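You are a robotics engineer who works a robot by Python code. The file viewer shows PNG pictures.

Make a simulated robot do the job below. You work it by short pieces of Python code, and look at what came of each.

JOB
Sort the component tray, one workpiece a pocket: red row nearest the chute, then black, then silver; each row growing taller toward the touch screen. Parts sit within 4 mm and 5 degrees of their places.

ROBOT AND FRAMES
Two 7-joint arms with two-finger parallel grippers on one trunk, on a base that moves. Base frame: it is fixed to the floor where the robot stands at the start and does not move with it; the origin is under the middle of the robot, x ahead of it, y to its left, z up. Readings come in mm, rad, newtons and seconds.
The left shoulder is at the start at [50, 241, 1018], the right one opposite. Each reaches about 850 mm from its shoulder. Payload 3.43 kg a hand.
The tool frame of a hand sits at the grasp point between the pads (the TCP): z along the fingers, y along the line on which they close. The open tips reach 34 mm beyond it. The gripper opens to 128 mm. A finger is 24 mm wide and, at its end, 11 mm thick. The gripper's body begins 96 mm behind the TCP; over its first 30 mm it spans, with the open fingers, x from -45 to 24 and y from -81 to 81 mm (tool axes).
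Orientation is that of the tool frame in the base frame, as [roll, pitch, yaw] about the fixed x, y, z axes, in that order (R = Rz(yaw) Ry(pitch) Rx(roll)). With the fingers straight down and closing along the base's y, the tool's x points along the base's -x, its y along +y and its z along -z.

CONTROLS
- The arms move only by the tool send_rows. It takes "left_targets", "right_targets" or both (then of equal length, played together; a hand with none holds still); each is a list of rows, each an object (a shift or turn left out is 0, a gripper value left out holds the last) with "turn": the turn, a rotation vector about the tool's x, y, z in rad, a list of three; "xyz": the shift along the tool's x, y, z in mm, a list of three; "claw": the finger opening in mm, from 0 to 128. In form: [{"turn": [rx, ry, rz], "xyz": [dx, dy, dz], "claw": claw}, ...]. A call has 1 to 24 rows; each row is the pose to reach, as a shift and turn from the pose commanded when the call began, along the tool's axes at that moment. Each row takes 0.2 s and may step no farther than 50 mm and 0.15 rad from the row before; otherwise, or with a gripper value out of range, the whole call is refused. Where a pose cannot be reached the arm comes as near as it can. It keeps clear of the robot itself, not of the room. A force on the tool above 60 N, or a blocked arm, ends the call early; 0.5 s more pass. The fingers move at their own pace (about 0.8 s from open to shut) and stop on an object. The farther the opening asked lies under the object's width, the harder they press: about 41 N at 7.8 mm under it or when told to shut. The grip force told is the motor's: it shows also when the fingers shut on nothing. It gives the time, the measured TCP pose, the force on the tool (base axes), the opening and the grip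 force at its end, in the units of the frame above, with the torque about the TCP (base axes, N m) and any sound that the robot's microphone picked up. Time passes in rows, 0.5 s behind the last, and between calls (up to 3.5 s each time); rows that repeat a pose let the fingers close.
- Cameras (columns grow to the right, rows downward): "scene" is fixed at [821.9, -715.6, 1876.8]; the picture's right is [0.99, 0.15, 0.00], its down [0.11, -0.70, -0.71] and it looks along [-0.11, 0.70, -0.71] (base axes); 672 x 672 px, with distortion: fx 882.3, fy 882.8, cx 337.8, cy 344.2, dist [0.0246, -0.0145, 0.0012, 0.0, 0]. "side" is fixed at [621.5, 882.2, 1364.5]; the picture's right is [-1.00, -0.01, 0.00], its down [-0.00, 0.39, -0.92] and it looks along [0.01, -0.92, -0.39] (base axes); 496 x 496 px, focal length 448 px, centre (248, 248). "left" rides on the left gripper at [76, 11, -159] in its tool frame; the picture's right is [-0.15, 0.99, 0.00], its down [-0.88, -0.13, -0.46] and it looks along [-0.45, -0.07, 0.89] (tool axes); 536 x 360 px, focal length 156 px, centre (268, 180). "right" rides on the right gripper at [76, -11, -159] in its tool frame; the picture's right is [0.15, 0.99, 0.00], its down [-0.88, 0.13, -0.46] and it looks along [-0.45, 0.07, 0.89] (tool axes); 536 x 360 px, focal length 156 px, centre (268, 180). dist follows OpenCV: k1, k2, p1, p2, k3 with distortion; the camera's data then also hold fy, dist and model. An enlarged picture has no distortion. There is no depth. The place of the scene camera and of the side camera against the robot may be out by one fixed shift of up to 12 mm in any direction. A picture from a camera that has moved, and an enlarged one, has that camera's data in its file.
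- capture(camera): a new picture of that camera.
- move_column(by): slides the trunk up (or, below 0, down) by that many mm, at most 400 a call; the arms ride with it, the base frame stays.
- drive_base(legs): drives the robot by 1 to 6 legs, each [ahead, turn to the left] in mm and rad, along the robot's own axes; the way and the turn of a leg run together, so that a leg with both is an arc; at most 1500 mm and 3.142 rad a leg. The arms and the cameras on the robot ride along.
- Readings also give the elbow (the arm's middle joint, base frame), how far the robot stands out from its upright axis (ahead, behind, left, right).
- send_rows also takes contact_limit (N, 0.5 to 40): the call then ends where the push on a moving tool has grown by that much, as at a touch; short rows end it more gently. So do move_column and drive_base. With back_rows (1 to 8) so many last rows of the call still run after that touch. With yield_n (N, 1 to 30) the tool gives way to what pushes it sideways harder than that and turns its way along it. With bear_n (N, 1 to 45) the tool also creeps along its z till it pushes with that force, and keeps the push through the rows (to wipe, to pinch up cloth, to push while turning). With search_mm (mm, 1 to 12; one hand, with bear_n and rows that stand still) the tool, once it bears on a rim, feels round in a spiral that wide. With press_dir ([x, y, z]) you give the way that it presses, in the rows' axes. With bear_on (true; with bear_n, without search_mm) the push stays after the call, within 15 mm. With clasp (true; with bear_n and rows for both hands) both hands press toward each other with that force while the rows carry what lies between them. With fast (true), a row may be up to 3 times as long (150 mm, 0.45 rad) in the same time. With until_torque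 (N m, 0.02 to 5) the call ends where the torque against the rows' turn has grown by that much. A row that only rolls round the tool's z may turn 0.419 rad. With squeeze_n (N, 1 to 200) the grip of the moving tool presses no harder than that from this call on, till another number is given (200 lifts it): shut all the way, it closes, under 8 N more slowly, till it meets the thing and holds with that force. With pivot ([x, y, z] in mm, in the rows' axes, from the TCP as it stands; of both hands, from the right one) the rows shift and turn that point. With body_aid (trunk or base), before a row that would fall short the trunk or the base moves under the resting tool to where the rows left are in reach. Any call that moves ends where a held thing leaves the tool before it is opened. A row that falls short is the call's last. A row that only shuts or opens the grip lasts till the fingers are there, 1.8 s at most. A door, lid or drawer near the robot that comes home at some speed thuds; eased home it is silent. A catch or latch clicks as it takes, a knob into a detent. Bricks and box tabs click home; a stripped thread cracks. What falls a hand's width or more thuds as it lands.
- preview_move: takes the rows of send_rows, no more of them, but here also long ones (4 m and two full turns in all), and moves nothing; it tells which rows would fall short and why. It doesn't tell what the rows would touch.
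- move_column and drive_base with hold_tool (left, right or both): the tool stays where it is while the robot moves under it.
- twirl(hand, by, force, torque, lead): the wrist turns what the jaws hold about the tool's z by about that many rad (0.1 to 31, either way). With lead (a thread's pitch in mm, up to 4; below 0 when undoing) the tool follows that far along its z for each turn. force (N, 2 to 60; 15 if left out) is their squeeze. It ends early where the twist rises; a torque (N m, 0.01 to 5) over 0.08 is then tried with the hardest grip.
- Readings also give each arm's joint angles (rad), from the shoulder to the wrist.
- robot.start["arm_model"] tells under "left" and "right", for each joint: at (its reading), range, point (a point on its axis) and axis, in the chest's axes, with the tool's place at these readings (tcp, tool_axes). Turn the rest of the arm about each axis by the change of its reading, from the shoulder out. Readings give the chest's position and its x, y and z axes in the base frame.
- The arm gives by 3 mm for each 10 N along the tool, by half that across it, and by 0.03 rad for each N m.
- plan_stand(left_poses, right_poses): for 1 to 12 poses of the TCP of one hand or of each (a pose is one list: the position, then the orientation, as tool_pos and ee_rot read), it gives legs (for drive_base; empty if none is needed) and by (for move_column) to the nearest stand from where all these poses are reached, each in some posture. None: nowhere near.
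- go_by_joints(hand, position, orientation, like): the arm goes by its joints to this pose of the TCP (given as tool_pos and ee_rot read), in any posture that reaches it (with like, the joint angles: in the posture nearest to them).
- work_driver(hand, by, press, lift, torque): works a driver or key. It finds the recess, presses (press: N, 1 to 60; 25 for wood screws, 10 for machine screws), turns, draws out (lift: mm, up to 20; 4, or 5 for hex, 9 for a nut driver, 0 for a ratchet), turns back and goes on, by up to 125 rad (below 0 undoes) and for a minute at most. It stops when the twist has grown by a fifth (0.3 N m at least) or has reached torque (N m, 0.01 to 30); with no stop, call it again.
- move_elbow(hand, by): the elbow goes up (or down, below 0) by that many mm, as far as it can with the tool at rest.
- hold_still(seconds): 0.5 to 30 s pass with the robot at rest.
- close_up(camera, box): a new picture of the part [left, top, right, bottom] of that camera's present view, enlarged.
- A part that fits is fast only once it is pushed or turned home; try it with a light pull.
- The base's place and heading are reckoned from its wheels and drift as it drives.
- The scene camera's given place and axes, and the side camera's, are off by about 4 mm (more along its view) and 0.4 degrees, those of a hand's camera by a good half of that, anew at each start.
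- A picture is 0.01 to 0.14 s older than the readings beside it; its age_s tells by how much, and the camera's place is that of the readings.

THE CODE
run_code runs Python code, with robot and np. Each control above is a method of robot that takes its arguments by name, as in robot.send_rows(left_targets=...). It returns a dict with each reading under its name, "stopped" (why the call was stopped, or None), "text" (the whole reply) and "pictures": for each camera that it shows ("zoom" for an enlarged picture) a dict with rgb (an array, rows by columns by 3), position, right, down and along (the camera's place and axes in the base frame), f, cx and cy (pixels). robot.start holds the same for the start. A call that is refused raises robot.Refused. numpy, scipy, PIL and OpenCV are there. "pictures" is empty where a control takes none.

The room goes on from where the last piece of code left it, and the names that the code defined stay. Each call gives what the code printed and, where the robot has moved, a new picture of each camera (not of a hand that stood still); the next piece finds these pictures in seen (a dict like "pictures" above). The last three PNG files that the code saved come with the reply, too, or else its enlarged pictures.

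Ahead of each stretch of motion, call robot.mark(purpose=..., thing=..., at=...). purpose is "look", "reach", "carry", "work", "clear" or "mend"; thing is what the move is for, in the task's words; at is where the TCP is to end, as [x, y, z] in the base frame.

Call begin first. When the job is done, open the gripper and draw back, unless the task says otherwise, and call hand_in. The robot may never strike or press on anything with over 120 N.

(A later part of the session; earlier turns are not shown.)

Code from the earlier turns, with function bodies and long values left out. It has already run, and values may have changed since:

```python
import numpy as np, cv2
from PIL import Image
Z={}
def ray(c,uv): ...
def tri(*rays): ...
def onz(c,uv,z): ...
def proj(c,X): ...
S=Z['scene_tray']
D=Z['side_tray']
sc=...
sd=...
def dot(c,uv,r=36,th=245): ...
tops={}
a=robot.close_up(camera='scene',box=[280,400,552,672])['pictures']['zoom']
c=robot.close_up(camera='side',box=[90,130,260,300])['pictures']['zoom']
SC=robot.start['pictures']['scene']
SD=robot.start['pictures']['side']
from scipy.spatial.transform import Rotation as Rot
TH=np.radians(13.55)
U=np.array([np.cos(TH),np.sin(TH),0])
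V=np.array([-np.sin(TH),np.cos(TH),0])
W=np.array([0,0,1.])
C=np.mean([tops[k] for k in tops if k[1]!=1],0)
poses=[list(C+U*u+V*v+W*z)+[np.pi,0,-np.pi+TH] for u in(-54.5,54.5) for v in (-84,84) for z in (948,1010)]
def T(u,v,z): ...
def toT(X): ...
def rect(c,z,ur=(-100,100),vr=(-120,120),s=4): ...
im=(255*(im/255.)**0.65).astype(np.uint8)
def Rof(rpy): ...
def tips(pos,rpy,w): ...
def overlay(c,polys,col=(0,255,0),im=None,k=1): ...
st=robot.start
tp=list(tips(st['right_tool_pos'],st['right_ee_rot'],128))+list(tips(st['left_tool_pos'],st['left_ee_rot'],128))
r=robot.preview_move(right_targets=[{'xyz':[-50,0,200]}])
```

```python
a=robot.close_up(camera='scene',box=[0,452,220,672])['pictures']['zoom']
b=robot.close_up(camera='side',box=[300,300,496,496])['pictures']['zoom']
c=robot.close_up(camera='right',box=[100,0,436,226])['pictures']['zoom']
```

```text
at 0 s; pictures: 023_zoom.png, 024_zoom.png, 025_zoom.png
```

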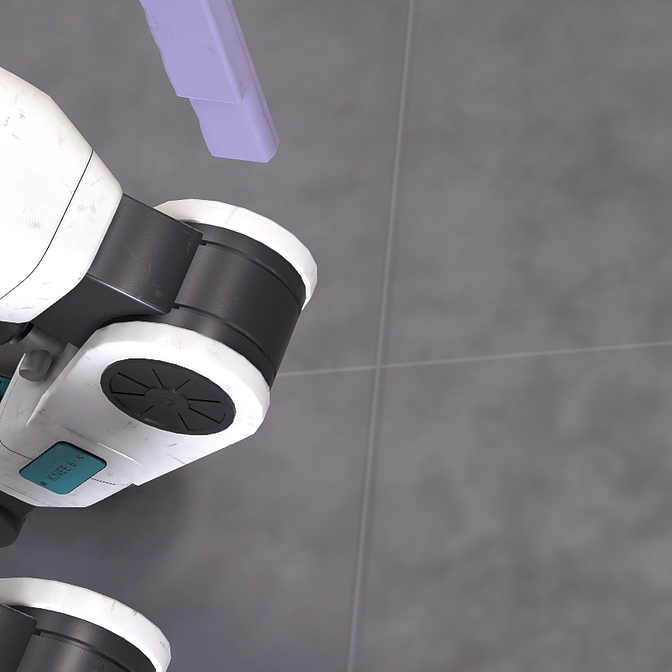

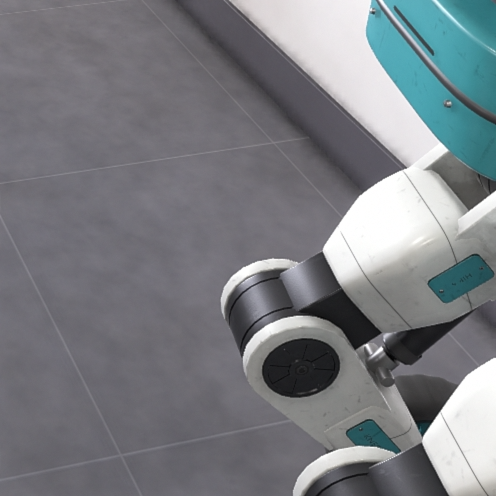

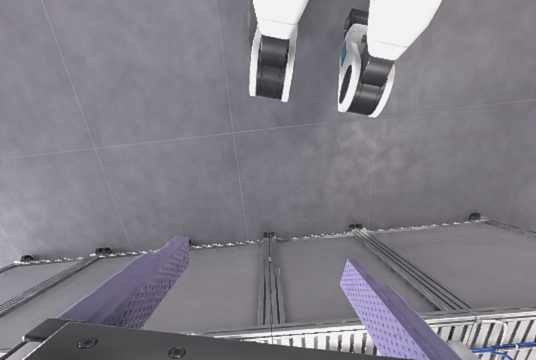

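```python
print('left knee front',tri(ray(a,(295,335)),ray(c,(364,112))))
print('right knee front',tri(ray(b,(232,330)),ray(c,(269,97))))
print('floor edge',[toT(onz(c,p,z)).round() for p,z in [((268,233),30),((356,225),30),((475,214),30),((103,249),30)]])
AM=robot.start['arm_model']
def fk(h,q):
    m=AM[h];R=np.eye(3);t=np.zeros(3);pts=[];axs=[]
    for i in range(7):
        p=np.array(m['point'][i]);ax=np.array(m['axis'][i]);ax/=np.linalg.norm(ax)
        pts.append(R@p+t);axs.append(R@ax)
        Ri=cv2.Rodrigues(ax*(q[i]-m['at'][i]))[0]
        t=R@(p-Ri@p)+t;R=R@Ri
    return R@np.array(m['tcp'])+t,R@np.array(m['tool_axes']).T,np.array(pts),np.array(axs)
def ik(h,q,p,R,it=60):
    q=np.array(q,float);lo,hi=np.array(AM[h]['range']).T
    for _ in range(it):
        P,Rr,pts,axs=fk(h,q)
        e=np.r_[(p-P)/300,Rot.from_matrix(R@Rr.T).as_rotvec()]
        if np.linalg.norm(e)<1e-4:break
        J=np.vstack([np.cross(axs,P-pts).T/300,axs.T])
        free=np.ones(7,bool)
        for k in range(3):
            Jf=J*free;dq=Jf.T@np.linalg.solve(Jf@Jf.T+1e-4*np.eye(6),e)
            bad=((q+dq>hi)|(q+dq<lo))&free&((q>=hi-1e-6)|(q<=lo+1e-6))
            if not bad.any():break
            free&=~bad
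        q=np.clip(q+dq*min(1,0.3/np.abs(dq).max()),lo,hi)
    return q,np.linalg.norm(e)
Rd=np.diag([-1.,1,-1])
def Rz(a): return Rot.from_euler('z',a).as_matrix()
print('post',toT([729.5,-113.1,1167]),'duct',toT([764,-114,1149]),'gantry',toT([919.6,-178,1171]),toT([957,-170,1171]),'reg',toT([678.7,326,976]),'edge',toT([616,225,790]),'robot',toT([9,0,0]))
print('bracket',toT(tri(ray(Z['b'],(402,147)),ray(SD,(113,177)))[0]),tri(ray(Z['b'],(402,147)),ray(SD,(113,177)))[1])
def boxd(P,lo,hi): return np.linalg.norm(np.maximum(0,np.maximum(lo-P,P-hi)),axis=-1)
BOARD=(np.array([-178,-510,790]),np.array([-133,-208,1167]))
def sim(base,phi,zc,h,way,verbose=True):
    Rb=Rz(phi);o=np.array([*base,zc]);q=np.array(AM[h]['at']);q=np.clip(q,*np.array(AM[h]['range']).T)
    cur=Rb@fk(h,q)[0]+o
    for w in way:
        w=np.array(w,float);n=int(np.linalg.norm(w-cur)/25)+1;dm=1e9
        for s in np.linspace(0,1,n+1)[1:]:
            q,e=ik(h,q,Rb.T@(cur+(w-cur)*s-o),Rb.T@Rd)
            pts=fk(h,q)[2]@Rb.T+o
            L=np.vstack([np.linspace(pts[1],pts[3],12),np.linspace(pts[3],pts[5],12)])
            dm=min(dm,boxd(L,*BOARD).min())
        cur=w
        if verbose:print(h,w,'err',round(e,4),'elbow',pts[3].round(),'board',round(dm),q.round(2))
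for base,phi in [((-480,0),0),((-480,40),-0.2)]:
    print(base,phi)
    sim(base,phi,1220,'right',[(-54,-84,1020),(-54,-84,948),(54,-84,948),(0,84,948),(-54,84,948),(54,0,948),(-54,-60,1020),(-250,-80,1020),(-54,-60,1020)])
    sim(base,phi,1220,'left',[(-54,84,1020),(-54,-84,948),(54,-84,948),(54,84,948),(-54,84,948),(-30,300,1050)])
```

```text
left knee front (array([179.35944883, 172.69467061, 270.98028771]), [np.float64(5.555439768364144), np.float64(5.555439768364081)])
right knee front (array([ 202.5563121 , -133.67766929,  357.59185557]), [np.float64(5.422702880031168), np.float64(5.422702880031182)])
floor edge [array([-216., -158.,   30.]), array([-217.,  265.,   30.]), array([-220.,  819.,   30.]), array([-208., -990.,   30.])]
post [-166.48533802 -219.49825584 1167.        ] duct [-133.15648131 -228.45634215 1149.        ] gantry [   3.11771697 -327.1310749  1171.        ] [  41.35106966 -328.11633741 1171.        ] reg [-112.99294248  219.28188685  976.        ] edge [-197.61141666  135.78336094  790.        ] robot [-840.4321871    59.26240245    0.        ]
bracket [  53.41325289 -252.15903053 1131.76928039] [np.float64(20.147188789329235), np.float64(20.147188789329366)]
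(-480, 0) 0
right [ -54.  -84. 1020.] err 0.0 elbow [-149. -369. 1253.] board 83 [ 1.69  0.49 -1.6   1.81 -1.46  1.57 -1.83]
right [-54. -84. 948.] err 0.0 elbow [-146. -368. 1218.] board 43 [ 1.57  0.49 -1.69  1.81 -1.6   1.46 -1.82]
right [ 54. -84. 948.] err 0.0 elbow [-130. -320. 1214.] board 45 [ 1.56  0.32 -1.67  1.3  -1.56  1.47 -2.16]
right [  0.  84. 948.] err 0.0 elbow [-124. -189. 1210.] board 45 [ 1.54 -0.11 -1.66  1.11 -1.56  1.48 -1.93]
right [-54.  84. 948.] err 0.0 elbow [-121. -208. 1213.] board 46 [ 1.55 -0.04 -1.67  1.37 -1.57  1.47 -1.73]
right [ 54.   0. 948.] err 0.0 elbow [-119. -244. 1211.] board 45 [ 1.55  0.07 -1.66  1.09 -1.55  1.48 -2.12]
right [ -54.  -60. 1020.] err 0.0 elbow [-140. -348. 1253.] board 52 [ 1.68  0.42 -1.59  1.76 -1.46  1.57 -1.8 ]
right [-250.  -80. 1020.] err 0.0 elbow [-148. -363. 1267.] board 82 [ 1.73  0.47 -1.54  2.45 -1.4   1.52 -1.16]
right [ -54.  -60. 1020.] err 0.0 elbow [-140. -348. 1252.] board 81 [ 1.68  0.42 -1.59  1.76 -1.47  1.58 -1.8 ]
left [ -54.   84. 1020.] err 0.0 elbow [-172.  339. 1363.] board 315 [ 2.11  0.38 -2.11  1.81 -1.12  1.18 -1.94]
left [-54. -84. 948.] err 0.0 elbow [-138.  179. 1304.] board 148 [ 1.88 -0.15 -2.07  1.37 -1.12  1.13 -1.81]
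left [ 54. -84. 948.] err 0.0 elbow [-138.  138. 1248.] board 161 [ 1.7  -0.28 -2.07  0.73 -1.08  1.32 -2.23]
left [ 54.  84. 948.] err 0.0 elbow [-132.  294. 1292.] board 239 [ 1.84  0.22 -2.14  1.3  -1.15  1.18 -2.23]
left [-54.  84. 948.] err 0.0 elbow [-153.  327. 1331.] board 303 [ 1.99  0.33 -2.2   1.81 -1.25  1.04 -1.88]
left [ -30.  300. 1050.] err 0.0 elbow [-267.  476. 1341.] board 325 [ 2.28  0.91 -2.29  1.8  -1.19  1.36 -2.44]
(-480, 40) -0.2
right [ -54.  -84. 1020.] err 0.0 elbow [-203. -345. 1250.] board 84 [ 1.67  0.33 -1.58  1.65 -1.47  1.58 -2.02]
right [-54. -84. 948.] err 0.0 elbow [-201. -345. 1214.] board 34 [ 1.56  0.33 -1.67  1.65 -1.59  1.47 -2.02]
right [ 54. -84. 948.] err 0.0 elbow [-176. -276. 1209.] board 35 [ 1.54  0.09 -1.65  1.05 -1.56  1.49 -2.38]
right [  0.  84. 948.] err 0.0 elbow [-172. -162. 1207.] board 38 [ 1.53 -0.28 -1.65  0.95 -1.56  1.49 -2.11]
right [-54.  84. 948.] err 0.0 elbow [-169. -193. 1210.] board 45 [ 1.54 -0.18 -1.66  1.26 -1.57  1.48 -1.9 ]
right [ 54.   0. 948.] err 0.0 elbow [-169. -201. 1207.] board 41 [ 1.53 -0.15 -1.65  0.85 -1.55  1.49 -2.34]
right [ -54.  -60. 1020.] err 0.0 elbow [-194. -326. 1249.] board 46 [ 1.67  0.26 -1.58  1.61 -1.48  1.59 -1.99]
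right [-250.  -80. 1020.] err 0.0 elbow [-224. -380. 1259.] board 84 [ 1.71  0.46 -1.53  2.38 -1.42  1.55 -1.42]
right [ -54.  -60. 1020.] err 0.0 elbow [-194. -326. 1249.] board 83 [ 1.67  0.26 -1.58  1.61 -1.48  1.59 -1.99]
left [ -54.   84. 1020.] err 0.0 elbow [-125.  353. 1369.] board 315 [ 2.18  0.51 -2.18  1.94 -1.15  1.16 -1.76]
left [-54. -84. 948.] err 0.0 elbow [ -98.  185. 1312.] board 148 [ 1.91 -0.02 -2.11  1.46 -1.13  1.1  -1.67]
left [ 54. -84. 948.] err 0.0 elbow [ -93.  165. 1267.] board 161 [ 1.76 -0.08 -2.1   0.94 -1.08  1.26 -2.04]
left [ 54.  84. 948.] err 0.0 elbow [ -89.  319. 1306.] board 239 [ 1.91  0.41 -2.21  1.49 -1.18  1.13 -2.05]
left [-54.  84. 948.] err 0.0 elbow [-105.  337. 1338.] board 303 [ 2.04  0.46 -2.26  1.94 -1.29  1.01 -1.69]
left [ -30.  300. 1050.] err 0.0 elbow [-233.  520. 1319.] board 325 [ 2.47  1.15 -2.42  2.01 -1.27  1.44 -2.25]
at 0 s; pictures: none, as the robot has not moved
```

```python
robot.mark(purpose='reach',thing='component tray',at=list(robot.start['right_tool_pos']))
r=robot.move_column(by=205,hold_tool='both')
print(r['text'])
last=r
```

```text
clock: 3.6
left_tool_pos: [312.4, 203.9, 1150.9]
left_ee_rot: [-3.141, 0.0, -3.14]
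left_contact_force: [0.6, -0.4, -0.2]
left_torque: [0.02, -0.03, 0.01]
left_width: 128.0
left_gripper_force: 0.0
left_joint angles: [2.512, 0.904, -2.002, 2.204, -0.929, 1.541, -1.977]
left_elbow: [177.8, 473.3, 1385.7]
right_tool_pos: [429.2, -102.1, 1062.5]
right_ee_rot: [3.141, -0.001, -3.141]
right_contact_force: [-0.3, -0.4, -0.3]
right_torque: [-0.02, -0.03, -0.01]
right_width: 128.2
right_gripper_force: 0.0
right_joint angles: [1.754, 0.532, -1.546, 1.798, -1.391, 1.649, -1.868]
right_elbow: [318.6, -381.7, 1273.8]
trunk travel left (down, up): [-394.0, 7.0]
robot x, y, heading: [0.9, -0.7, 0.004]
stands out: [474.0, 280.0, 541.0, 438.0]
chest position: [-0.3, 0.5, 1223.0]
chest axes: [[1.0, 0.0, 0.0], [0.0, 1.0, 0.0], [0.0, 0.0, 1.0]]
at 4 s; pictures: scene, side
```

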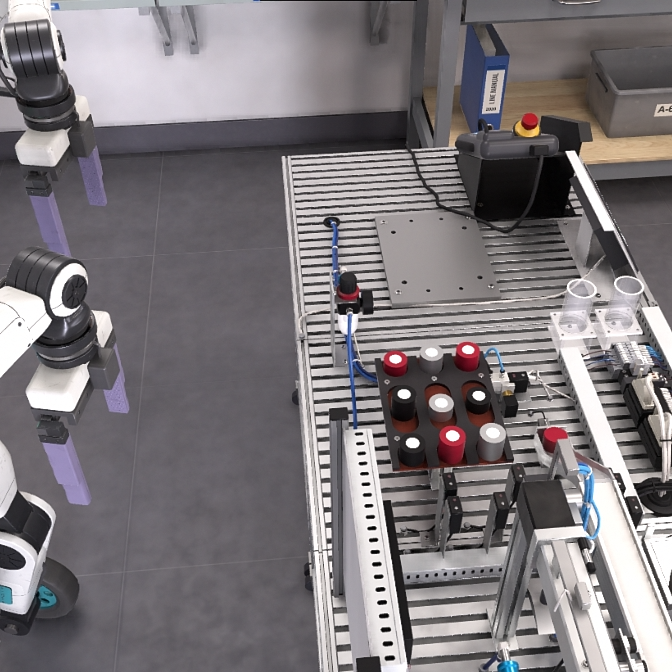

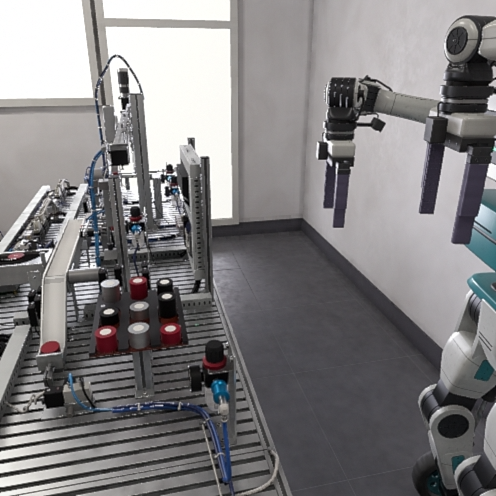

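```python
sim((0,0),0,1223,'right',[(429,-102,1062.5)])
sim((0,0),0,1223,'left',[(312.4,204,1151)])
def raise_elbow(h,q,by):
    q=np.array(q,float);P0,R0,pts,_=fk(h,q);z0=pts[3][2]
    for _ in range(400):
        P,Rr,pts,axs=fk(h,q)
        if pts[3][2]-z0>=by:break
        J=np.vstack([np.cross(axs,P-pts).T/300,axs.T]);n=np.linalg.svd(J)[2][-1]
        if fk(h,q+0.01*n)[2][3][2]<pts[3][2]:n=-n
        q,_=ik(h,q+0.01*n,P0,R0)
    return q
def sim2(base,phi,zc,h,q,way):
    Rb=Rz(phi);o=np.array([*base,zc]);cur=Rb@fk(h,q)[0]+o
    print(h,'starts',cur.round(),(Rb@fk(h,q)[2][3]+o).round(),np.round(q,2))
    for w in way:
        w=np.array(w,float);n=int(np.linalg.norm(w-cur)/25)+1;dm=1e9
        for s in np.linspace(0,1,n+1)[1:]:
            q,e=ik(h,q,Rb.T@(cur+(w-cur)*s-o),Rb.T@Rd)
            pts=fk(h,q)[2]@Rb.T+o
            L=np.vstack([np.linspace(pts[1],pts[3],12),np.linspace(pts[3],pts[5],12)])
            dm=min(dm,boxd(L,*BOARD).min())
        cur=w
        print(h,w,'err',round(e,4),'elbow',pts[3].round(),'board',round(dm),q.round(2))
for by in (90,130):
  for base,phi in [((-465,20),0)]:
    q=raise_elbow('right',last['right_joint angles'],by)
    sim2(base,phi,1223,'right',q,[(-54,-84,1020),(-54,-84,948),(54,-84,948),(0,84,948),(-54,84,948),(54,0,948),(-54,-60,1020),(-240,-90,1020),(-54,-60,1020)])
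sim2(base,phi,1223,'left',last['left_joint angles'],[(-54,84,1020),(-54,-84,948),(54,-84,948),(54,-84,1010),(54,84,948),(-54,84,948),(-30,300,1050)])
```

```text
right [ 429.  -102.  1062.5] err 0.0 elbow [ 322. -382. 1272.] board 191 [ 1.75  0.53 -1.55  1.8  -1.4   1.65 -1.87]
left [ 312.4  204.  1151. ] err 0.0 elbow [ 179.  473. 1384.] board 488 [ 2.51  0.9  -2.    2.2  -0.93  1.54 -1.98]
right starts [ -36.  -81. 1065.] [-167. -344. 1365.] [ 2.12  0.47 -2.    1.8  -1.12  1.33 -1.97]
right [ -54.  -84. 1020.] err 0.0 elbow [-162. -348. 1351.] board 133 [ 2.07  0.48 -2.05  1.9  -1.21  1.23 -1.89]
right [-54. -84. 948.] err 0.0 elbow [-143. -338. 1318.] board 87 [ 1.95  0.44 -2.15  1.9  -1.35  1.09 -1.84]
right [ 54. -84. 948.] err 0.0 elbow [-123. -303. 1289.] board 92 [ 1.83  0.32 -2.09  1.41 -1.24  1.19 -2.18]
right [  0.  84. 948.] err 0.0 elbow [-113. -177. 1282.] board 103 [ 1.79 -0.09 -2.02  1.26 -1.19  1.21 -1.92]
right [-54.  84. 948.] err 0.0 elbow [-116. -186. 1301.] board 107 [ 1.86 -0.06 -2.02  1.5  -1.22  1.15 -1.73]
right [ 54.   0. 948.] err 0.0 elbow [-110. -233. 1279.] board 98 [ 1.78  0.1  -2.05  1.24 -1.2   1.22 -2.12]
right [ -54.  -60. 1020.] err 0.0 elbow [-153. -327. 1352.] board 109 [ 2.06  0.41 -2.04  1.86 -1.19  1.22 -1.86]
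right [-240.  -90. 1020.] err 0.0147 elbow [-175. -362. 1362.] board 134 [ 2.12  0.53 -1.88  2.51 -1.28  1.2  -1.29]
right [ -54.  -60. 1020.] err 0.0 elbow [-147. -336. 1329.] board 124 [ 1.97  0.44 -1.93  1.86 -1.26  1.3  -1.83]
right starts [ -36.  -81. 1065.] [-184. -322. 1405.] [ 2.28  0.38 -2.2   1.8  -0.96  1.18 -2.06]
right [ -54.  -84. 1020.] err 0.0 elbow [-176. -321. 1394.] board 147 [ 2.24  0.38 -2.26  1.9  -1.04  1.06 -1.98]
right [-54. -84. 948.] err 0.0 elbow [-151. -305. 1364.] board 103 [ 2.11  0.32 -2.35  1.9  -1.17  0.9  -1.91]
right [ 54. -84. 948.] err 0.0 elbow [-126. -283. 1320.] board 109 [ 1.94  0.25 -2.28  1.41 -1.06  1.07 -2.24]
right [  0.  84. 948.] err 0.0 elbow [-124. -159. 1311.] board 126 [ 1.9  -0.15 -2.18  1.26 -0.99  1.1  -1.98]
right [-54.  84. 948.] err 0.0 elbow [-132. -163. 1336.] board 131 [ 1.99 -0.13 -2.18  1.5  -1.02  1.   -1.81]
right [ 54.   0. 948.] err 0.0 elbow [-116. -216. 1306.] board 118 [ 1.88  0.03 -2.22  1.24 -1.01  1.12 -2.18]
right [ -54.  -60. 1020.] err 0.0 elbow [-168. -301. 1394.] board 131 [ 2.22  0.31 -2.23  1.86 -1.02  1.06 -1.95]
right [-240.  -90. 1020.] err 0.0147 elbow [-213. -330. 1432.] board 148 [ 2.41  0.41 -2.12  2.51 -1.14  0.92 -1.41]
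right [ -54.  -60. 1020.] err 0.0 elbow [-163. -311. 1381.] board 144 [ 2.17  0.35 -2.17  1.86 -1.08  1.11 -1.92]
left starts [-153.  224. 1152.] [-287.  493. 1385.] [ 2.51  0.9  -2.    2.2  -0.93  1.54 -1.98]
left [ -54.   84. 1020.] err 0.0 elbow [-152.  347. 1365.] board 315 [ 2.1   0.34 -2.08  1.83 -1.14  1.17 -1.86]
left [-54. -84. 948.] err 0.0 elbow [-125.  184. 1301.] board 148 [ 1.87 -0.2  -2.05  1.35 -1.13  1.14 -1.76]
left [ 54. -84. 948.] err 0.0 elbow [-127.  147. 1249.] board 161 [ 1.69 -0.32 -2.05  0.73 -1.1   1.32 -2.18]
left [  54.  -84. 1010.] err 0.0 elbow [-131.  150. 1282.] board 228 [ 1.8  -0.31 -2.    0.74 -1.05  1.42 -2.18]
left [ 54.  84. 948.] err 0.0 elbow [-116.  307. 1294.] board 247 [ 1.84  0.2  -2.12  1.34 -1.17  1.17 -2.16]
left [-54.  84. 948.] err 0.0 elbow [-133.  334. 1331.] board 303 [ 1.97  0.29 -2.17  1.83 -1.27  1.04 -1.8 ]
left [ -30.  300. 1050.] err 0.0 elbow [-251.  496. 1344.] board 325 [ 2.27  0.91 -2.26  1.88 -1.21  1.35 -2.35]
at 4 s; pictures: none, as the robot has not moved
```

```python
a=robot.close_up(camera='scene',box=[460,420,630,590])['pictures']['zoom']
b=robot.close_up(camera='side',box=[70,125,170,225])['pictures']['zoom']
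b2=robot.close_up(camera='side',box=[60,190,190,320])['pictures']['zoom']
```

```text
at 4 s; pictures: 028_zoom.png, 029_zoom.png, 030_zoom.png
```

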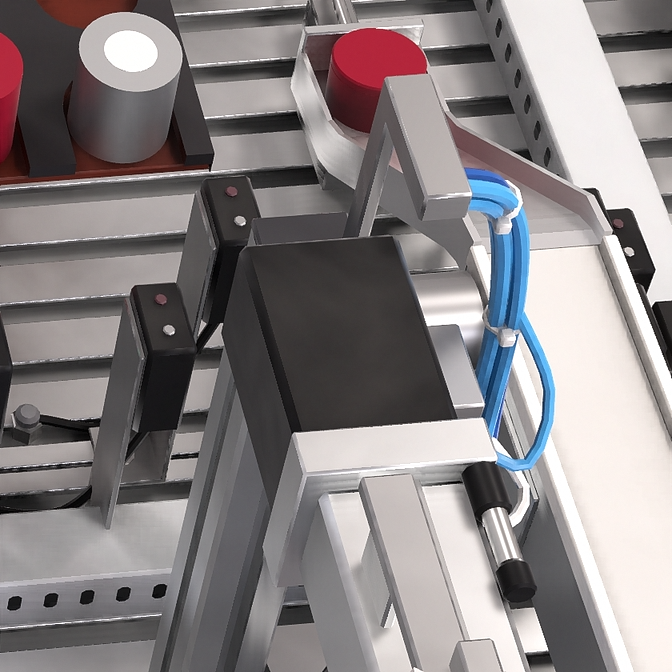

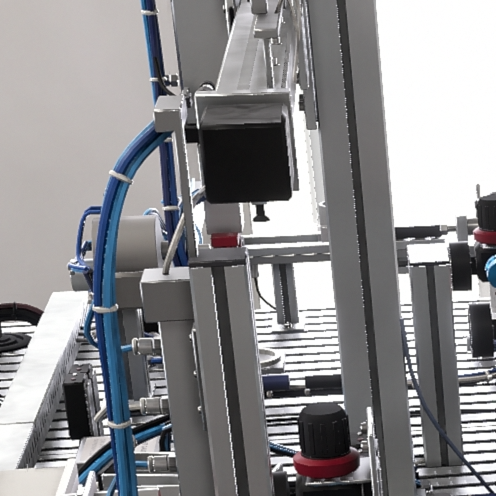

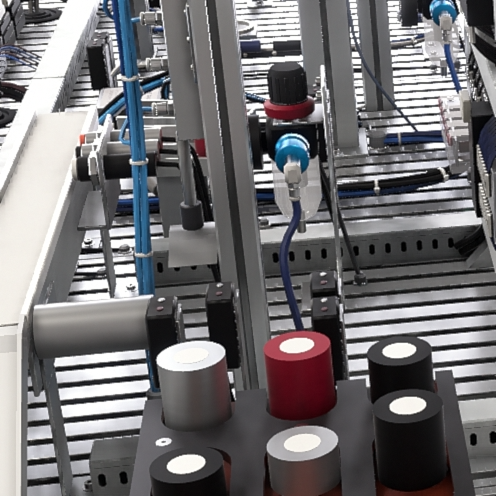

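```python
for n,p,q in [('bracket',(386,77),(180,110)),('post',(254,217),(247,263)),('motor',(246,246),(287,124)),('motor2',(395,237),(200,128)),('plate',(293,432),(291,92))]:
    X,e=tri(ray(a,p),ray(b,q));print(n,toT(X).round(),np.round(e,1))
for n,p,q in [('sensor1',(226,192),(161,303)),('sensor2',(160,305),(220,288))]:
    X,e=tri(ray(a,p),ray(b2,q));print(n,toT(X).round(),np.round(e,1))
base,phi=(-450,30),0
q=raise_elbow('right',last['right_joint angles'],125)
WR=(-65,-285,1150);WL=(-30,290,1050)
wr=[(-65,-110,1110),WR,(-65,-110,1110)]
sim2(base,phi,1223,'right',q,[(-54,-84,948)]+wr+[(0,0,948),(-54,0,948),(0,84,948),(54,-84,948)]+wr+[(-54,84,948),(0,-84,948),(54,84,948)]+wr)
sim2(base,phi,1223,'left',last['left_joint angles'],[(0,0,948),(-54,-84,948),(0,84,948),WL,(-54,0,948),(-54,84,948),(54,-84,948),(54,-84,1010),(54,84,948),WL])
```

```text
bracket [  46. -289. 1185.] [2.5 2.5]
post [  25. -279. 1116.] [3.1 3.1]
motor [   3. -327. 1171.] [3.6 3.6]
motor2 [  41. -327. 1170.] [2.4 2.4]
plate [   0. -384. 1176.] [2.8 2.8]
sensor1 [  73. -148.  949.] [1.4 1.4]
sensor2 [  44. -184.  940.] [2.1 2.1]
right starts [ -21.  -71. 1065.] [-167. -315. 1400.] [ 2.26  0.4  -2.17  1.8  -0.98  1.2  -2.05]
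right [-54. -84. 948.] err 0.0 elbow [-141. -309. 1363.] board 104 [ 2.11  0.37 -2.34  1.97 -1.23  0.91 -1.86]
right [ -65. -110. 1110.] err 0.0 elbow [-213. -361. 1421.] board 115 [ 2.43  0.56 -2.17  1.97 -0.93  1.28 -2.05]
right [ -65. -285. 1150.] err 0.0 elbow [-302. -469. 1367.] board 202 [ 2.62  1.03 -2.33  1.93 -1.05  1.6  -2.43]
right [ -65. -110. 1110.] err 0.0 elbow [-213. -360. 1422.] board 200 [ 2.43  0.55 -2.18  1.97 -0.92  1.28 -2.05]
right [  0.   0. 948.] err 0.0 elbow [-113. -231. 1340.] board 136 [ 2.    0.11 -2.25  1.6  -1.08  0.99 -1.96]
right [-54.   0. 948.] err 0.0 elbow [-123. -233. 1362.] board 141 [ 2.08  0.12 -2.26  1.82 -1.12  0.91 -1.78]
right [  0.  84. 948.] err 0.0 elbow [-109. -161. 1320.] board 126 [ 1.93 -0.11 -2.18  1.37 -1.02  1.07 -1.93]
right [ 54. -84. 948.] err 0.0 elbow [-117. -287. 1326.] board 126 [ 1.96  0.29 -2.29  1.5  -1.09  1.05 -2.2 ]
right [ -65. -110. 1110.] err 0.0 elbow [-214. -360. 1423.] board 139 [ 2.43  0.55 -2.18  1.97 -0.92  1.27 -2.05]
right [ -65. -285. 1150.] err 0.0 elbow [-303. -468. 1369.] board 203 [ 2.63  1.02 -2.34  1.93 -1.05  1.6  -2.43]
right [ -65. -110. 1110.] err 0.0 elbow [-214. -359. 1423.] board 201 [ 2.44  0.55 -2.18  1.97 -0.92  1.27 -2.06]
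right [-54.  84. 948.] err 0.0 elbow [-120. -160. 1347.] board 144 [ 2.03 -0.11 -2.19  1.59 -1.02  0.96 -1.77]
right [  0. -84. 948.] err 0.0 elbow [-131. -295. 1354.] board 123 [ 2.07  0.32 -2.36  1.75 -1.11  0.94 -2.05]
right [ 54.  84. 948.] err 0.0 elbow [-105. -146. 1295.] board 114 [ 1.85 -0.16 -2.2   1.09 -0.97  1.15 -2.12]
right [ -65. -110. 1110.] err 0.0 elbow [-215. -359. 1424.] board 122 [ 2.44  0.55 -2.19  1.97 -0.91  1.27 -2.06]
right [ -65. -285. 1150.] err 0.0 elbow [-304. -467. 1370.] board 203 [ 2.64  1.02 -2.35  1.93 -1.05  1.59 -2.43]
right [ -65. -110. 1110.] err 0.0 elbow [-215. -358. 1425.] board 202 [ 2.44  0.55 -2.19  1.97 -0.91  1.26 -2.06]
left starts [-138.  234. 1152.] [-272.  503. 1385.] [ 2.51  0.9  -2.    2.2  -0.93  1.54 -1.98]
left [  0.   0. 948.] err 0.0 elbow [-101.  255. 1307.] board 247 [ 1.88  0.   -2.09  1.44 -1.16  1.12 -1.88]
left [-54. -84. 948.] err 0.0 elbow [-113.  186. 1303.] board 148 [ 1.87 -0.22 -2.04  1.37 -1.13  1.13 -1.72]
left [  0.  84. 948.] err 0.0 elbow [-111.  328. 1321.] board 169 [ 1.93  0.24 -2.16  1.65 -1.21  1.07 -1.93]
left [ -30.  290. 1050.] err 0.0 elbow [-234.  501. 1350.] board 340 [ 2.29  0.88 -2.26  1.95 -1.2   1.33 -2.28]
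left [-54.   0. 948.] err 0.0 elbow [-107.  259. 1326.] board 223 [ 1.94  0.02 -2.1   1.66 -1.19  1.05 -1.7 ]
left [-54.  84. 948.] err 0.0 elbow [-119.  333. 1340.] board 243 [ 2.    0.25 -2.18  1.87 -1.26  1.   -1.75]
left [ 54. -84. 948.] err 0.0 elbow [-113.  156. 1254.] board 225 [ 1.71 -0.32 -2.06  0.8  -1.09  1.3  -2.12]
left [  54.  -84. 1010.] err 0.0 elbow [-118.  159. 1288.] board 228 [ 1.82 -0.31 -1.99  0.8  -1.04  1.4  -2.13]
left [ 54.  84. 948.] err 0.0 elbow [-102.  314. 1300.] board 247 [ 1.86  0.19 -2.13  1.4  -1.17  1.15 -2.1 ]
left [ -30.  290. 1050.] err 0.0 elbow [-234.  503. 1347.] board 361 [ 2.27  0.89 -2.24  1.95 -1.21  1.34 -2.27]
at 4 s; pictures: none, as the robot has not moved
```

```python
robot.mark(purpose='reach',thing='black medium workpiece',at=list(T(-25,-72,1063)))
r=robot.move_elbow(hand='right',by=120)
def brief(r):
    print('t',r['clock'],'stopped',r['stopped'])
    for h in('left','right'):
        print(h,r[h+'_tool_pos'],r[h+'_ee_rot'],'F',r[h+'_contact_force'],'M',r[h+'_torque'],'w',r[h+'_width'],r[h+'_gripper_force'],'elbow',toT(r[h+'_elbow']).round())
    print(r['robot x, y, heading'],r['chest position'],[l for l in r['text'].split('\n') if not l.startswith(('left_','right_','clock','trunk','robot x','stands','chest'))])
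brief(r)
if r['stopped'] is None and r['right_elbow'][2]>1370:
    r=robot.drive_base(legs=[[250,0.232],[145,0]])
    brief(r)
last=r
```

```text
t 4.9 stopped None
left [311.2, 205.3, 1151.3] [-3.141, 0.0, -3.14] F [0.2, 0.4, -0.1] M [-0.02, -0.01, -0.02] w 128.0 0.0 elbow [-566.  479. 1386.]
right [428.4, -101.4, 1064.9] [3.141, 0.0, -3.141] F [-0.6, 0.9, 0.8] M [0.0, -0.03, 0.01] w 128.2 0.0 elbow [-653. -346. 1390.]
[0.9, -0.7, 0.004] [0.9, 0.7, 1223.3] []
t 12.0 stopped stopped in leg 2: the robot was blocked (the scanner: something stands in the base's way); the commanded pose is now the measured one
left [609.1, 326.1, 1151.0] [-3.141, 0.0, -2.905] F [-0.2, -0.7, 0.0] M [-0.01, -0.05, -0.02] w 128.0 0.1 elbow [-315.  505. 1388.]
right [794.3, 57.7, 1065.1] [-3.141, 0.0, -2.905] F [-0.1, 0.6, 0.0] M [0.0, -0.01, -0.02] w 128.2 0.1 elbow [-207. -317. 1392.]
[353.6, 55.6, 0.239] [354.0, 55.0, 1222.2] ['stops so far: 1', "stopped in leg 2: the robot was blocked (the scanner: something stands in the base's way); the commanded pose is now the measured one"]
at 12 s; pictures: scene, right, left, side
```

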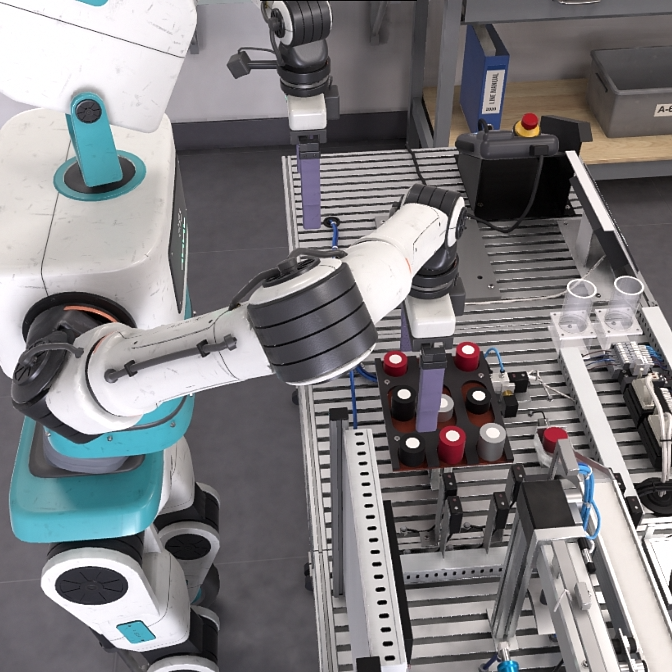

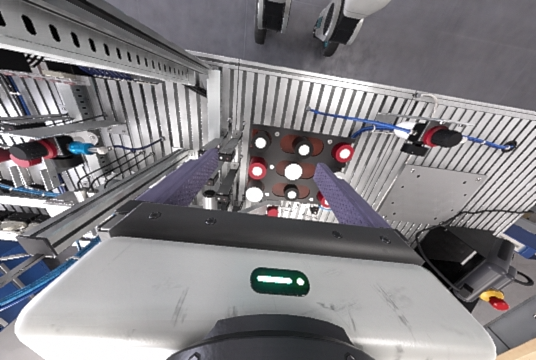

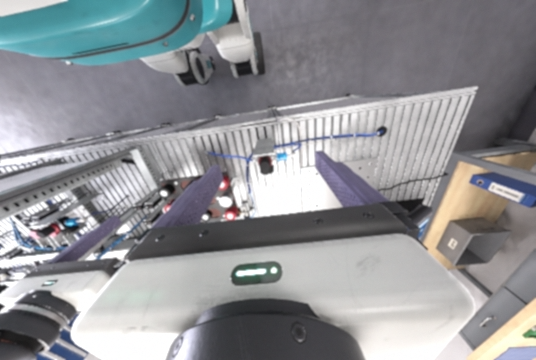

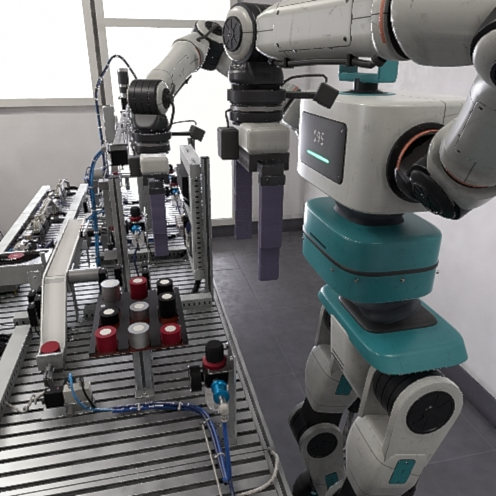

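```python
def zoom(cam,X,size):
    c=SC if cam=='scene' else SD;n=672 if cam=='scene' else 496
    p=proj(c,X);l=int(np.clip(p[0]-size/2,0,n-size));t=int(np.clip(p[1]-size/2,0,n-size))
    return robot.close_up(camera=cam,box=[l,t,l+size,t+size])['pictures']['zoom']
def finger_pts(pos,rpy,w,s,off,z0=6,rr=1.5):
    R=Rof(rpy);P=[]
    for cx,cy in[(-12+rr,rr),(12-rr,rr),(12-rr,11-rr),(-12+rr,11-rr)]:
        for an in np.linspace(0,2*np.pi,12,endpoint=False):
            for zz,k in((z0,1),(34-rr,1),(34-rr*0.3,0.7),(34,0)):
                P.append([cx+k*rr*np.cos(an),s*(w/2+cy+k*rr*np.sin(an)),zz])
    return np.array(P)@R.T+np.array(pos)+off
def hull3(c,P):
    i=cv2.convexHull(proj(c,P).astype(np.float32),returnPoints=False)[:,0];return P[i]
def draw_f(c,r,h,off,k=1,im=None):
    return overlay(c,[hull3(c,finger_pts(r[h+'_tool_pos'],r[h+'_ee_rot'],r[h+'_width'],s,off)) for s in(-1,1)],k=k,im=im)
OFF=np.array([8.5,-1.5,0])
pR=np.array(last['right_tool_pos'])+OFF
zs=zoom('scene',pR-34*W,130);zd=zoom('side',pR-34*W,84)
print('offset frames',toT(pR))
Image.fromarray(np.hstack([draw_f(zs,last,'right',OFF),draw_f(zd,last,'right',OFF,k=672/496)])).save('o1.png')
pL=np.array(last['left_tool_pos'])+OFF
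zsL=zoom('scene',pL-34*W,130);zdL=zoom('side',pL-34*W,84)
Image.fromarray(np.hstack([draw_f(zsL,last,'left',OFF),draw_f(zdL,last,'left',OFF,k=672/496)])).save('o2.png')
zr=robot.close_up(camera='right',box=[230,115,370,209])['pictures']['zoom']
def circ(X,r=17.5): an=np.linspace(0,2*np.pi,40,endpoint=False);return X+r*np.stack([np.cos(an),np.sin(an),0*an],1)
Image.fromarray(overlay(zr,[circ(tops[k]-OFF) for k in tops],k=2)).save('o3.png')
```

```text
offset frames [ -55.55963761  -72.08431828 1065.1       ]
at 12 s; pictures: o1.png, o2.png, o3.png
```

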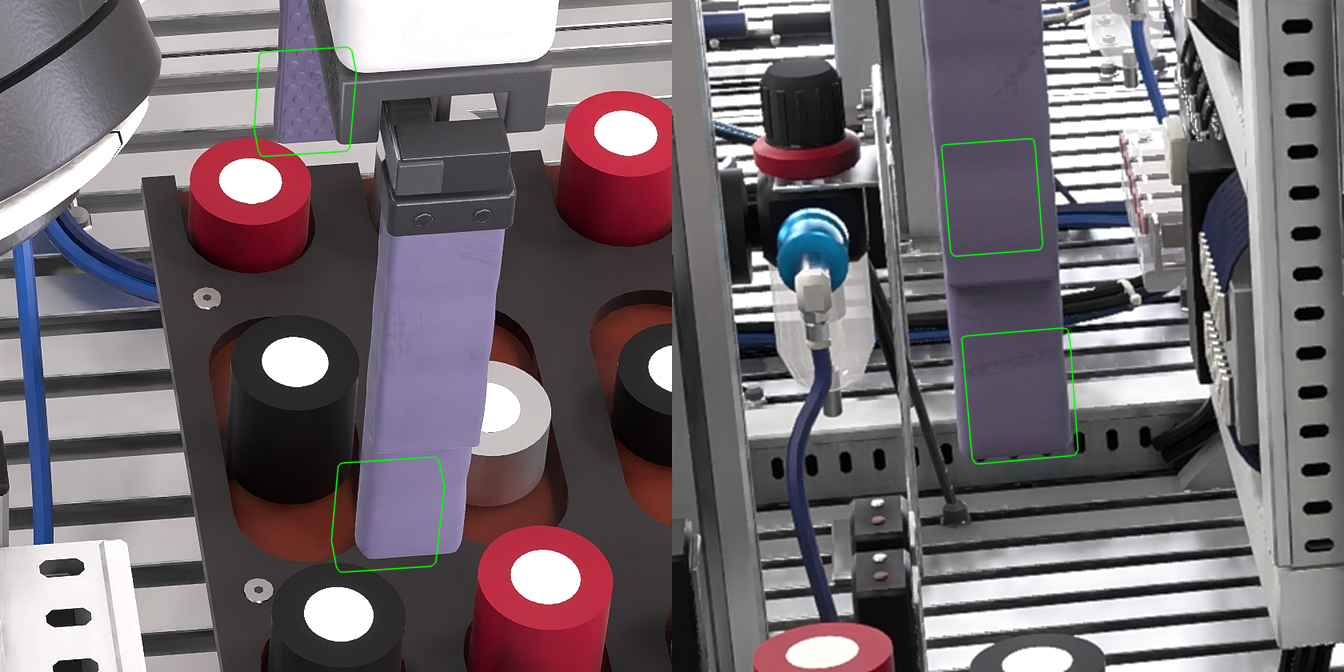

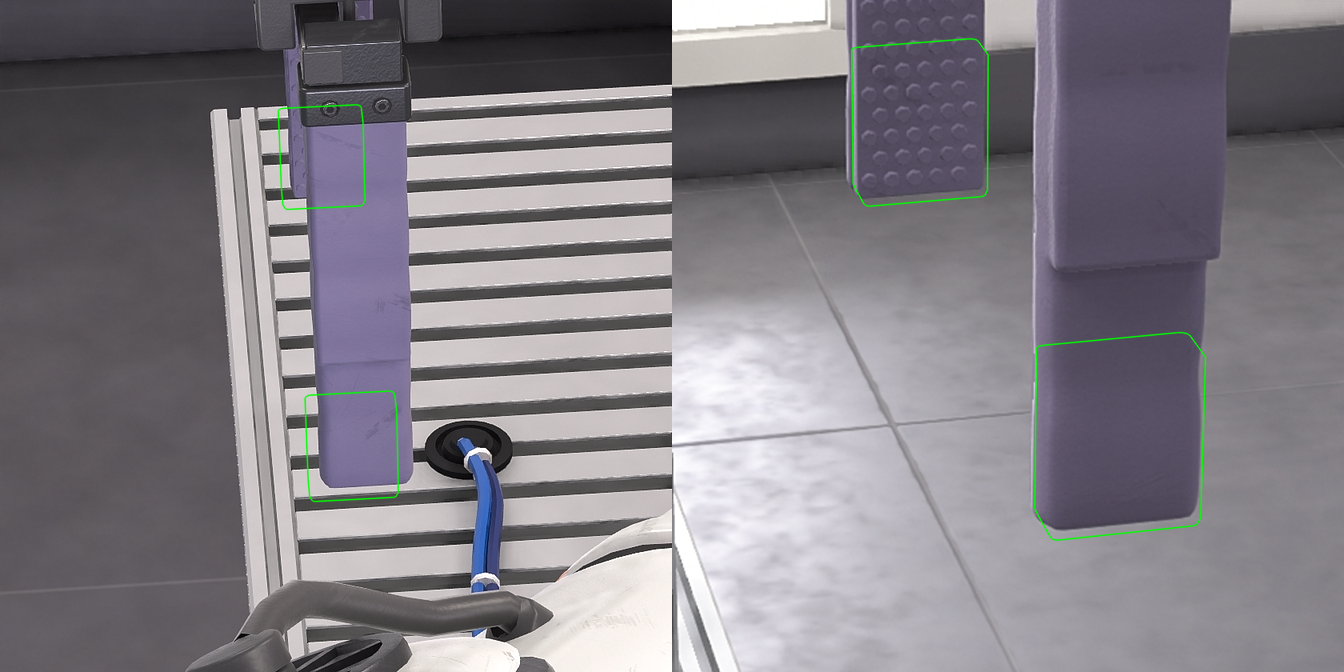

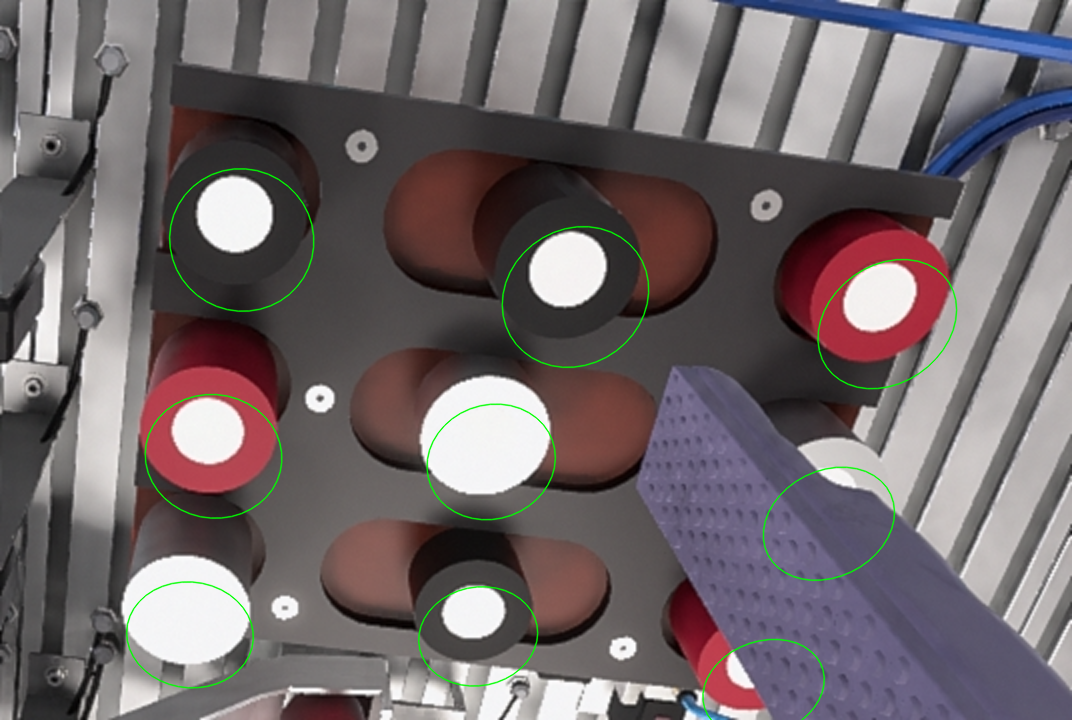

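```python
from scipy.optimize import least_squares
from scipy.ndimage import map_coordinates,gaussian_filter
def purple(im):
    f=im.astype(float)+5
    a=(f[...,2]-f[...,1])/f[...,2];b=(f[...,2]-f[...,0])/f[...,2]
    return gaussian_filter(np.clip((a-0.08)/0.08,0,1)*(b>0.02)*(b<0.25),1.0)
def fit_finger(c,r,h,s,off,rng=35,cc=None):
    cc=cc or c
    P=finger_pts(r[h+'_tool_pos'],r[h+'_ee_rot'],r[h+'_width'],s,off)
    p=proj(cc,hull3(cc,P));pts=[];nr=[]
    ce=p.mean(0)
    for i in range(len(p)):
        a,b=p[i],p[(i+1)%len(p)];L=np.linalg.norm(b-a)
        if L<15:continue
        n=np.array([(b-a)[1],-(b-a)[0]])/L
        if n@(a-ce)<0:n=-n
        if n[1]<-0.5:continue
        for t in np.linspace(.08,.92,20):pts.append(a+(b-a)*t);nr.append(n)
    pts=np.array(pts)-0.5;nr=np.array(nr);pm=purple(c['rgb'])
    g=np.arange(-rng,rng+.1,.5);dx,dy=np.meshgrid(g,g);sc_=0
    for k in(1,2.5,4):
        for sg in(-1,1):
            q=pts+sg*k*nr
            sc_=sc_-sg*map_coordinates(pm,[q[:,1]+dy[...,None],q[:,0]+dx[...,None]],order=1,mode='nearest').mean(-1)/3
    sc_=gaussian_filter(sc_,2)
    i=np.unravel_index(sc_.argmax(),sc_.shape);sh=np.array([dx[i],dy[i]])
    X=np.array(r[h+'_tool_pos'])+Rof(r[h+'_ee_rot'])@np.array([0,s*(r[h+'_width']/2+5.5),28])
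    return X,proj(cc,X+off)+sh,sh,sc_.max()
FO=[]
for cam,c,h,s in [('scene',zs,'right',-1),('side',zd,'right',1),('scene',zsL,'left',-1),('side',zdL,'left',1),('side',zdL,'left',-1)]:
    X,uv,sh,q=fit_finger(c,last,h,s,OFF);print(cam,h,s,sh,round(q,2));FO.append((cam,c,X,uv,0.5 if h=='right' else 0.7))
DO=[]
for k in sorted(sc):
    DO.append(('scene',S,k,dot(S,sc[k],th=240)[0],0.15))
    if k!=(2,0):DO.append(('side',D,k,dot(D,sd[k],th=240)[0],0.2))
for k,uv in {(0,0):(117,107),(0,1):(284,134),(0,2):(440,148),(1,0):(104,215),(2,1):(237,306)}.items():
    DO.append(('right',zr,k,dot(zr,uv,th=150)[0],0.2))
H0={(0,0):1,(0,1):2,(0,2):0,(1,0):2,(1,1):0,(1,2):1,(2,0):2,(2,1):0,(2,2):1}
def corr(c,x):
    A=np.array([c['right'],c['down'],c['along']]).T
    A2=A@Rot.from_rotvec(x[3:]/1000).as_matrix()
    d=dict(c);d['position']=c['position']+A@x[:3];d['right'],d['down'],d['along']=A2.T
    return d
IDX={'scene':slice(0,6),'side':slice(6,12),'right':slice(12,18)}
def traypt(x,k):
    cx,cy,z0,th,pu,pv,dh=x[18:25];th=th/1000
    u=(k[0]-1)*pu;v=(k[1]-1)*pv if k[1]!=1 else x[25+k[0]]
    if k[1]==1:u+=x[28+k[0]]
    return np.array([cx+u*np.cos(th)-v*np.sin(th),cy+u*np.sin(th)+v*np.cos(th),z0+dh*H0[k]])
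def res(x):
    o=[]
    for cam,c,k,uv,sg in DO:
        cc=corr(c,x[IDX[cam]]);X=traypt(x,k);o+=list((proj(cc,X)-uv)*((X-cc['position'])@cc['along'])/c['f']/sg)
    for cam,c,X,uv,sg in FO:
        cc=corr(c,x[IDX[cam]]);o+=list((proj(cc,X)-uv)*((X-cc['position'])@cc['along'])/c['f']/sg)
    o+=list(x[0:6]/[12,12,12,7,7,7])+list(x[6:12]/[12,12,12,7,7,7])+list(x[12:18]/[2,2,3,4,4,4])+list(x[28:31]/0.5)
    return np.array(o)
x0=np.r_[np.zeros(18),C[0]-11,C[1],926,TH*1000,54.5,84,9,-3,-8.7,0,0,0,0]
s_=least_squares(res,x0);XB=s_.x
np.set_printoptions(suppress=True,linewidth=160)
print(XB.round(2));print(res(XB).round(1));print(np.sqrt(np.diag(np.linalg.inv(s_.jac.T@s_.jac)))[18:].round(2))
```

```text
scene right -1 [ 24. -12.] 0.66
side right 1 [-6.5 -3. ] 0.72
scene left -1 [ 13. -13.] 0.71
side left 1 [-2.5 -6.5] 0.68
side left -1 [-3.  -5.5] 0.69
[ -7.8    4.83  10.32   3.38  -4.18   6.5   10.05   3.76   6.59   3.05  -1.21  -3.49   0.77   2.17   0.05   0.43   0.03   2.87 827.4  138.22 925.87 238.34
  54.25  83.69   8.96  -2.94  -8.67   0.07  -0.15  -1.16   0.25]
[-1.1  0.1  1.1 -0.1 -0.2 -0.   0.4  0.  -1.  -0.1  0.6 -0.2  2.2 -0.  -1.5  0.2  0.6 -0.  -0.1  0.2  2.1  0.  -1.4  0.3 -1.6  0.4  0.2 -0.3  0.   0.  -1.3
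  0.1  1.1 -0.5  0.4 -0.8 -0.2  0.6  0.2 -0.  -0.2  0.9 -0.2 -0.6 -0.1 -0.2 -0.2 -0.4 -0.1  0.1 -0.2  0.6 -0.   0.  -0.6  0.4  0.9  0.5 -0.6  0.9  0.8  0.3
  0.5  0.4 -0.2 -0.5  0.4  1.1  0.   0.1  0.   0.7 -0.3 -2.3  0.5]
[0.46 0.61 0.62 1.93 0.16 0.22 0.09 0.18 0.19 0.17 0.12 0.13 0.14]
at 12 s; pictures: none, as the robot has not moved
```

```python
C=np.array([XB[18],XB[19],0]);TH=XB[21]/1000
U=np.array([np.cos(TH),np.sin(TH),0]);V=np.array([-np.sin(TH),np.cos(TH),0])
PU,PV=XB[22],XB[23]
PIECE={k:toT(traypt(XB,k)) for k in H0}
def pocket(k): return np.array([(k[0]-1)*PU,(k[1]-1)*PV])
GZ={0:947.5,1:951.0,2:957.0}   # TCP height for short/medium/tall
def Rtool(tilt=0): return Rz(TH)@Rot.from_euler('y',-tilt).as_matrix()@Rd
def state(h,r=None):
    r=r or last;return toT(r[h+'_tool_pos'])
def mkrows(h,traj):
    # traj: list of (u,v,z,tilt,claw)
    p0=np.array(last[h+'_tool_pos']);R0=Rof(last[h+'_ee_rot']);rows=[]
    for u,v,z,tl,cl in traj:
        row={'xyz':(R0.T@(T(u,v,z)-p0)).round(3).tolist(),'turn':Rot.from_matrix(R0.T@Rtool(tl)).as_rotvec().round(5).tolist()}
        if cl is not None and not np.isnan(cl):row['claw']=float(cl)
        rows.append(row)
    return rows
def brief(r):
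    print('t',r['clock'],'stopped',r['stopped'])
    for h in('left','right'):
        print(h,toT(r[h+'_tool_pos']).round(1),r[h+'_ee_rot'],'F',r[h+'_contact_force'],'M',r[h+'_torque'],'w',r[h+'_width'],r[h+'_gripper_force'],'elbow',toT(r[h+'_elbow']).round())
    print(r['robot x, y, heading'],r['chest position'],[l for l in r['text'].split('\n') if not l.startswith(('left_','right_','clock','trunk','robot x','stands','chest'))])
def go(L=None,R=None,**kw):
    global last
    a={}
    if L is not None:a['left_targets']=mkrows('left',L)
    if R is not None:a['right_targets']=mkrows('right',R)
    last=robot.send_rows(**a,**kw);brief(last);return last['stopped'] is None
def ease(n): t=np.arange(1,n+1)/n;return 0.5-0.5*np.cos(np.pi*t)
print(state('right'),state('left'),toT(last['chest position']))
p0=state('right');p1=np.r_[PIECE[(0,0)][:2],GZ[1]]
e=ease(10);e2=np.r_[ease(6),np.ones(4)]
tr=[(*(p0[:2]+(p1-p0)[:2]*b),p0[2]+(p1[2]-p0[2])*a,0,54) for a,b in zip(e,e2)]
robot.mark(purpose='reach',thing='black medium workpiece',at=list(T(*p1)))
go(R=tr)
def cz(c,cam): return corr(c,XB[IDX[cam]])
def check(h,name='o1.png',extra=[]):
    X=np.array(last[h+'_tool_pos'])+Rof(last[h+'_ee_rot'])@[0,0,25]
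    a=cz(zoom('scene',X+[12,0,0],112),'scene');b=cz(zoom('side',X+[12,0,0],82),'side')
    ia=draw_f(a,last,h,0);ib=draw_f(b,last,h,0,k=672/496)
    overlay(a,extra,(255,255,0),ia);overlay(b,extra,(255,255,0),ib,k=672/496)
    Image.fromarray(np.hstack([ia,ib])).save(name);return a,b
a,b=check('right')
zr2=robot.close_up(camera='right',box=[208,110,328,190])['pictures']['zoom'];c=cz(zr2,'right')
Image.fromarray(overlay(c,[circ(T(*PIECE[(0,0)]))],(255,255,0),draw_f(c,last,'right',0,k=2),k=2)).save('o2.png')
```

```text
[ -51.17481272  -70.42910077 1065.1       ] [-167.77194933  234.10777341 1151.        ] [-479.66519253   30.89895263 1222.2       ]
t 14.5 stopped None
left [-167.7  234.2 1150.9] [-3.141, 0.0, -2.905] F [0.0, -0.5, 0.4] M [0.01, -0.01, 0.03] w 128.0 0.0 elbow [-301.  504. 1388.]
right [-52.6 -83.1 949.3] [-3.139, 0.0, -2.903] F [-0.1, -0.5, 0.3] M [0.03, -0.02, 0.0] w 53.8 0.0 elbow [-161. -322. 1330.]
[353.6, 55.6, 0.239] [353.9, 54.4, 1223.5] ["right joints allow a turn about the tool's z of: [5.061, -1.047]", 'stops so far: 1']
at 14 s; pictures: scene, right, side, o1.png, o2.png
```

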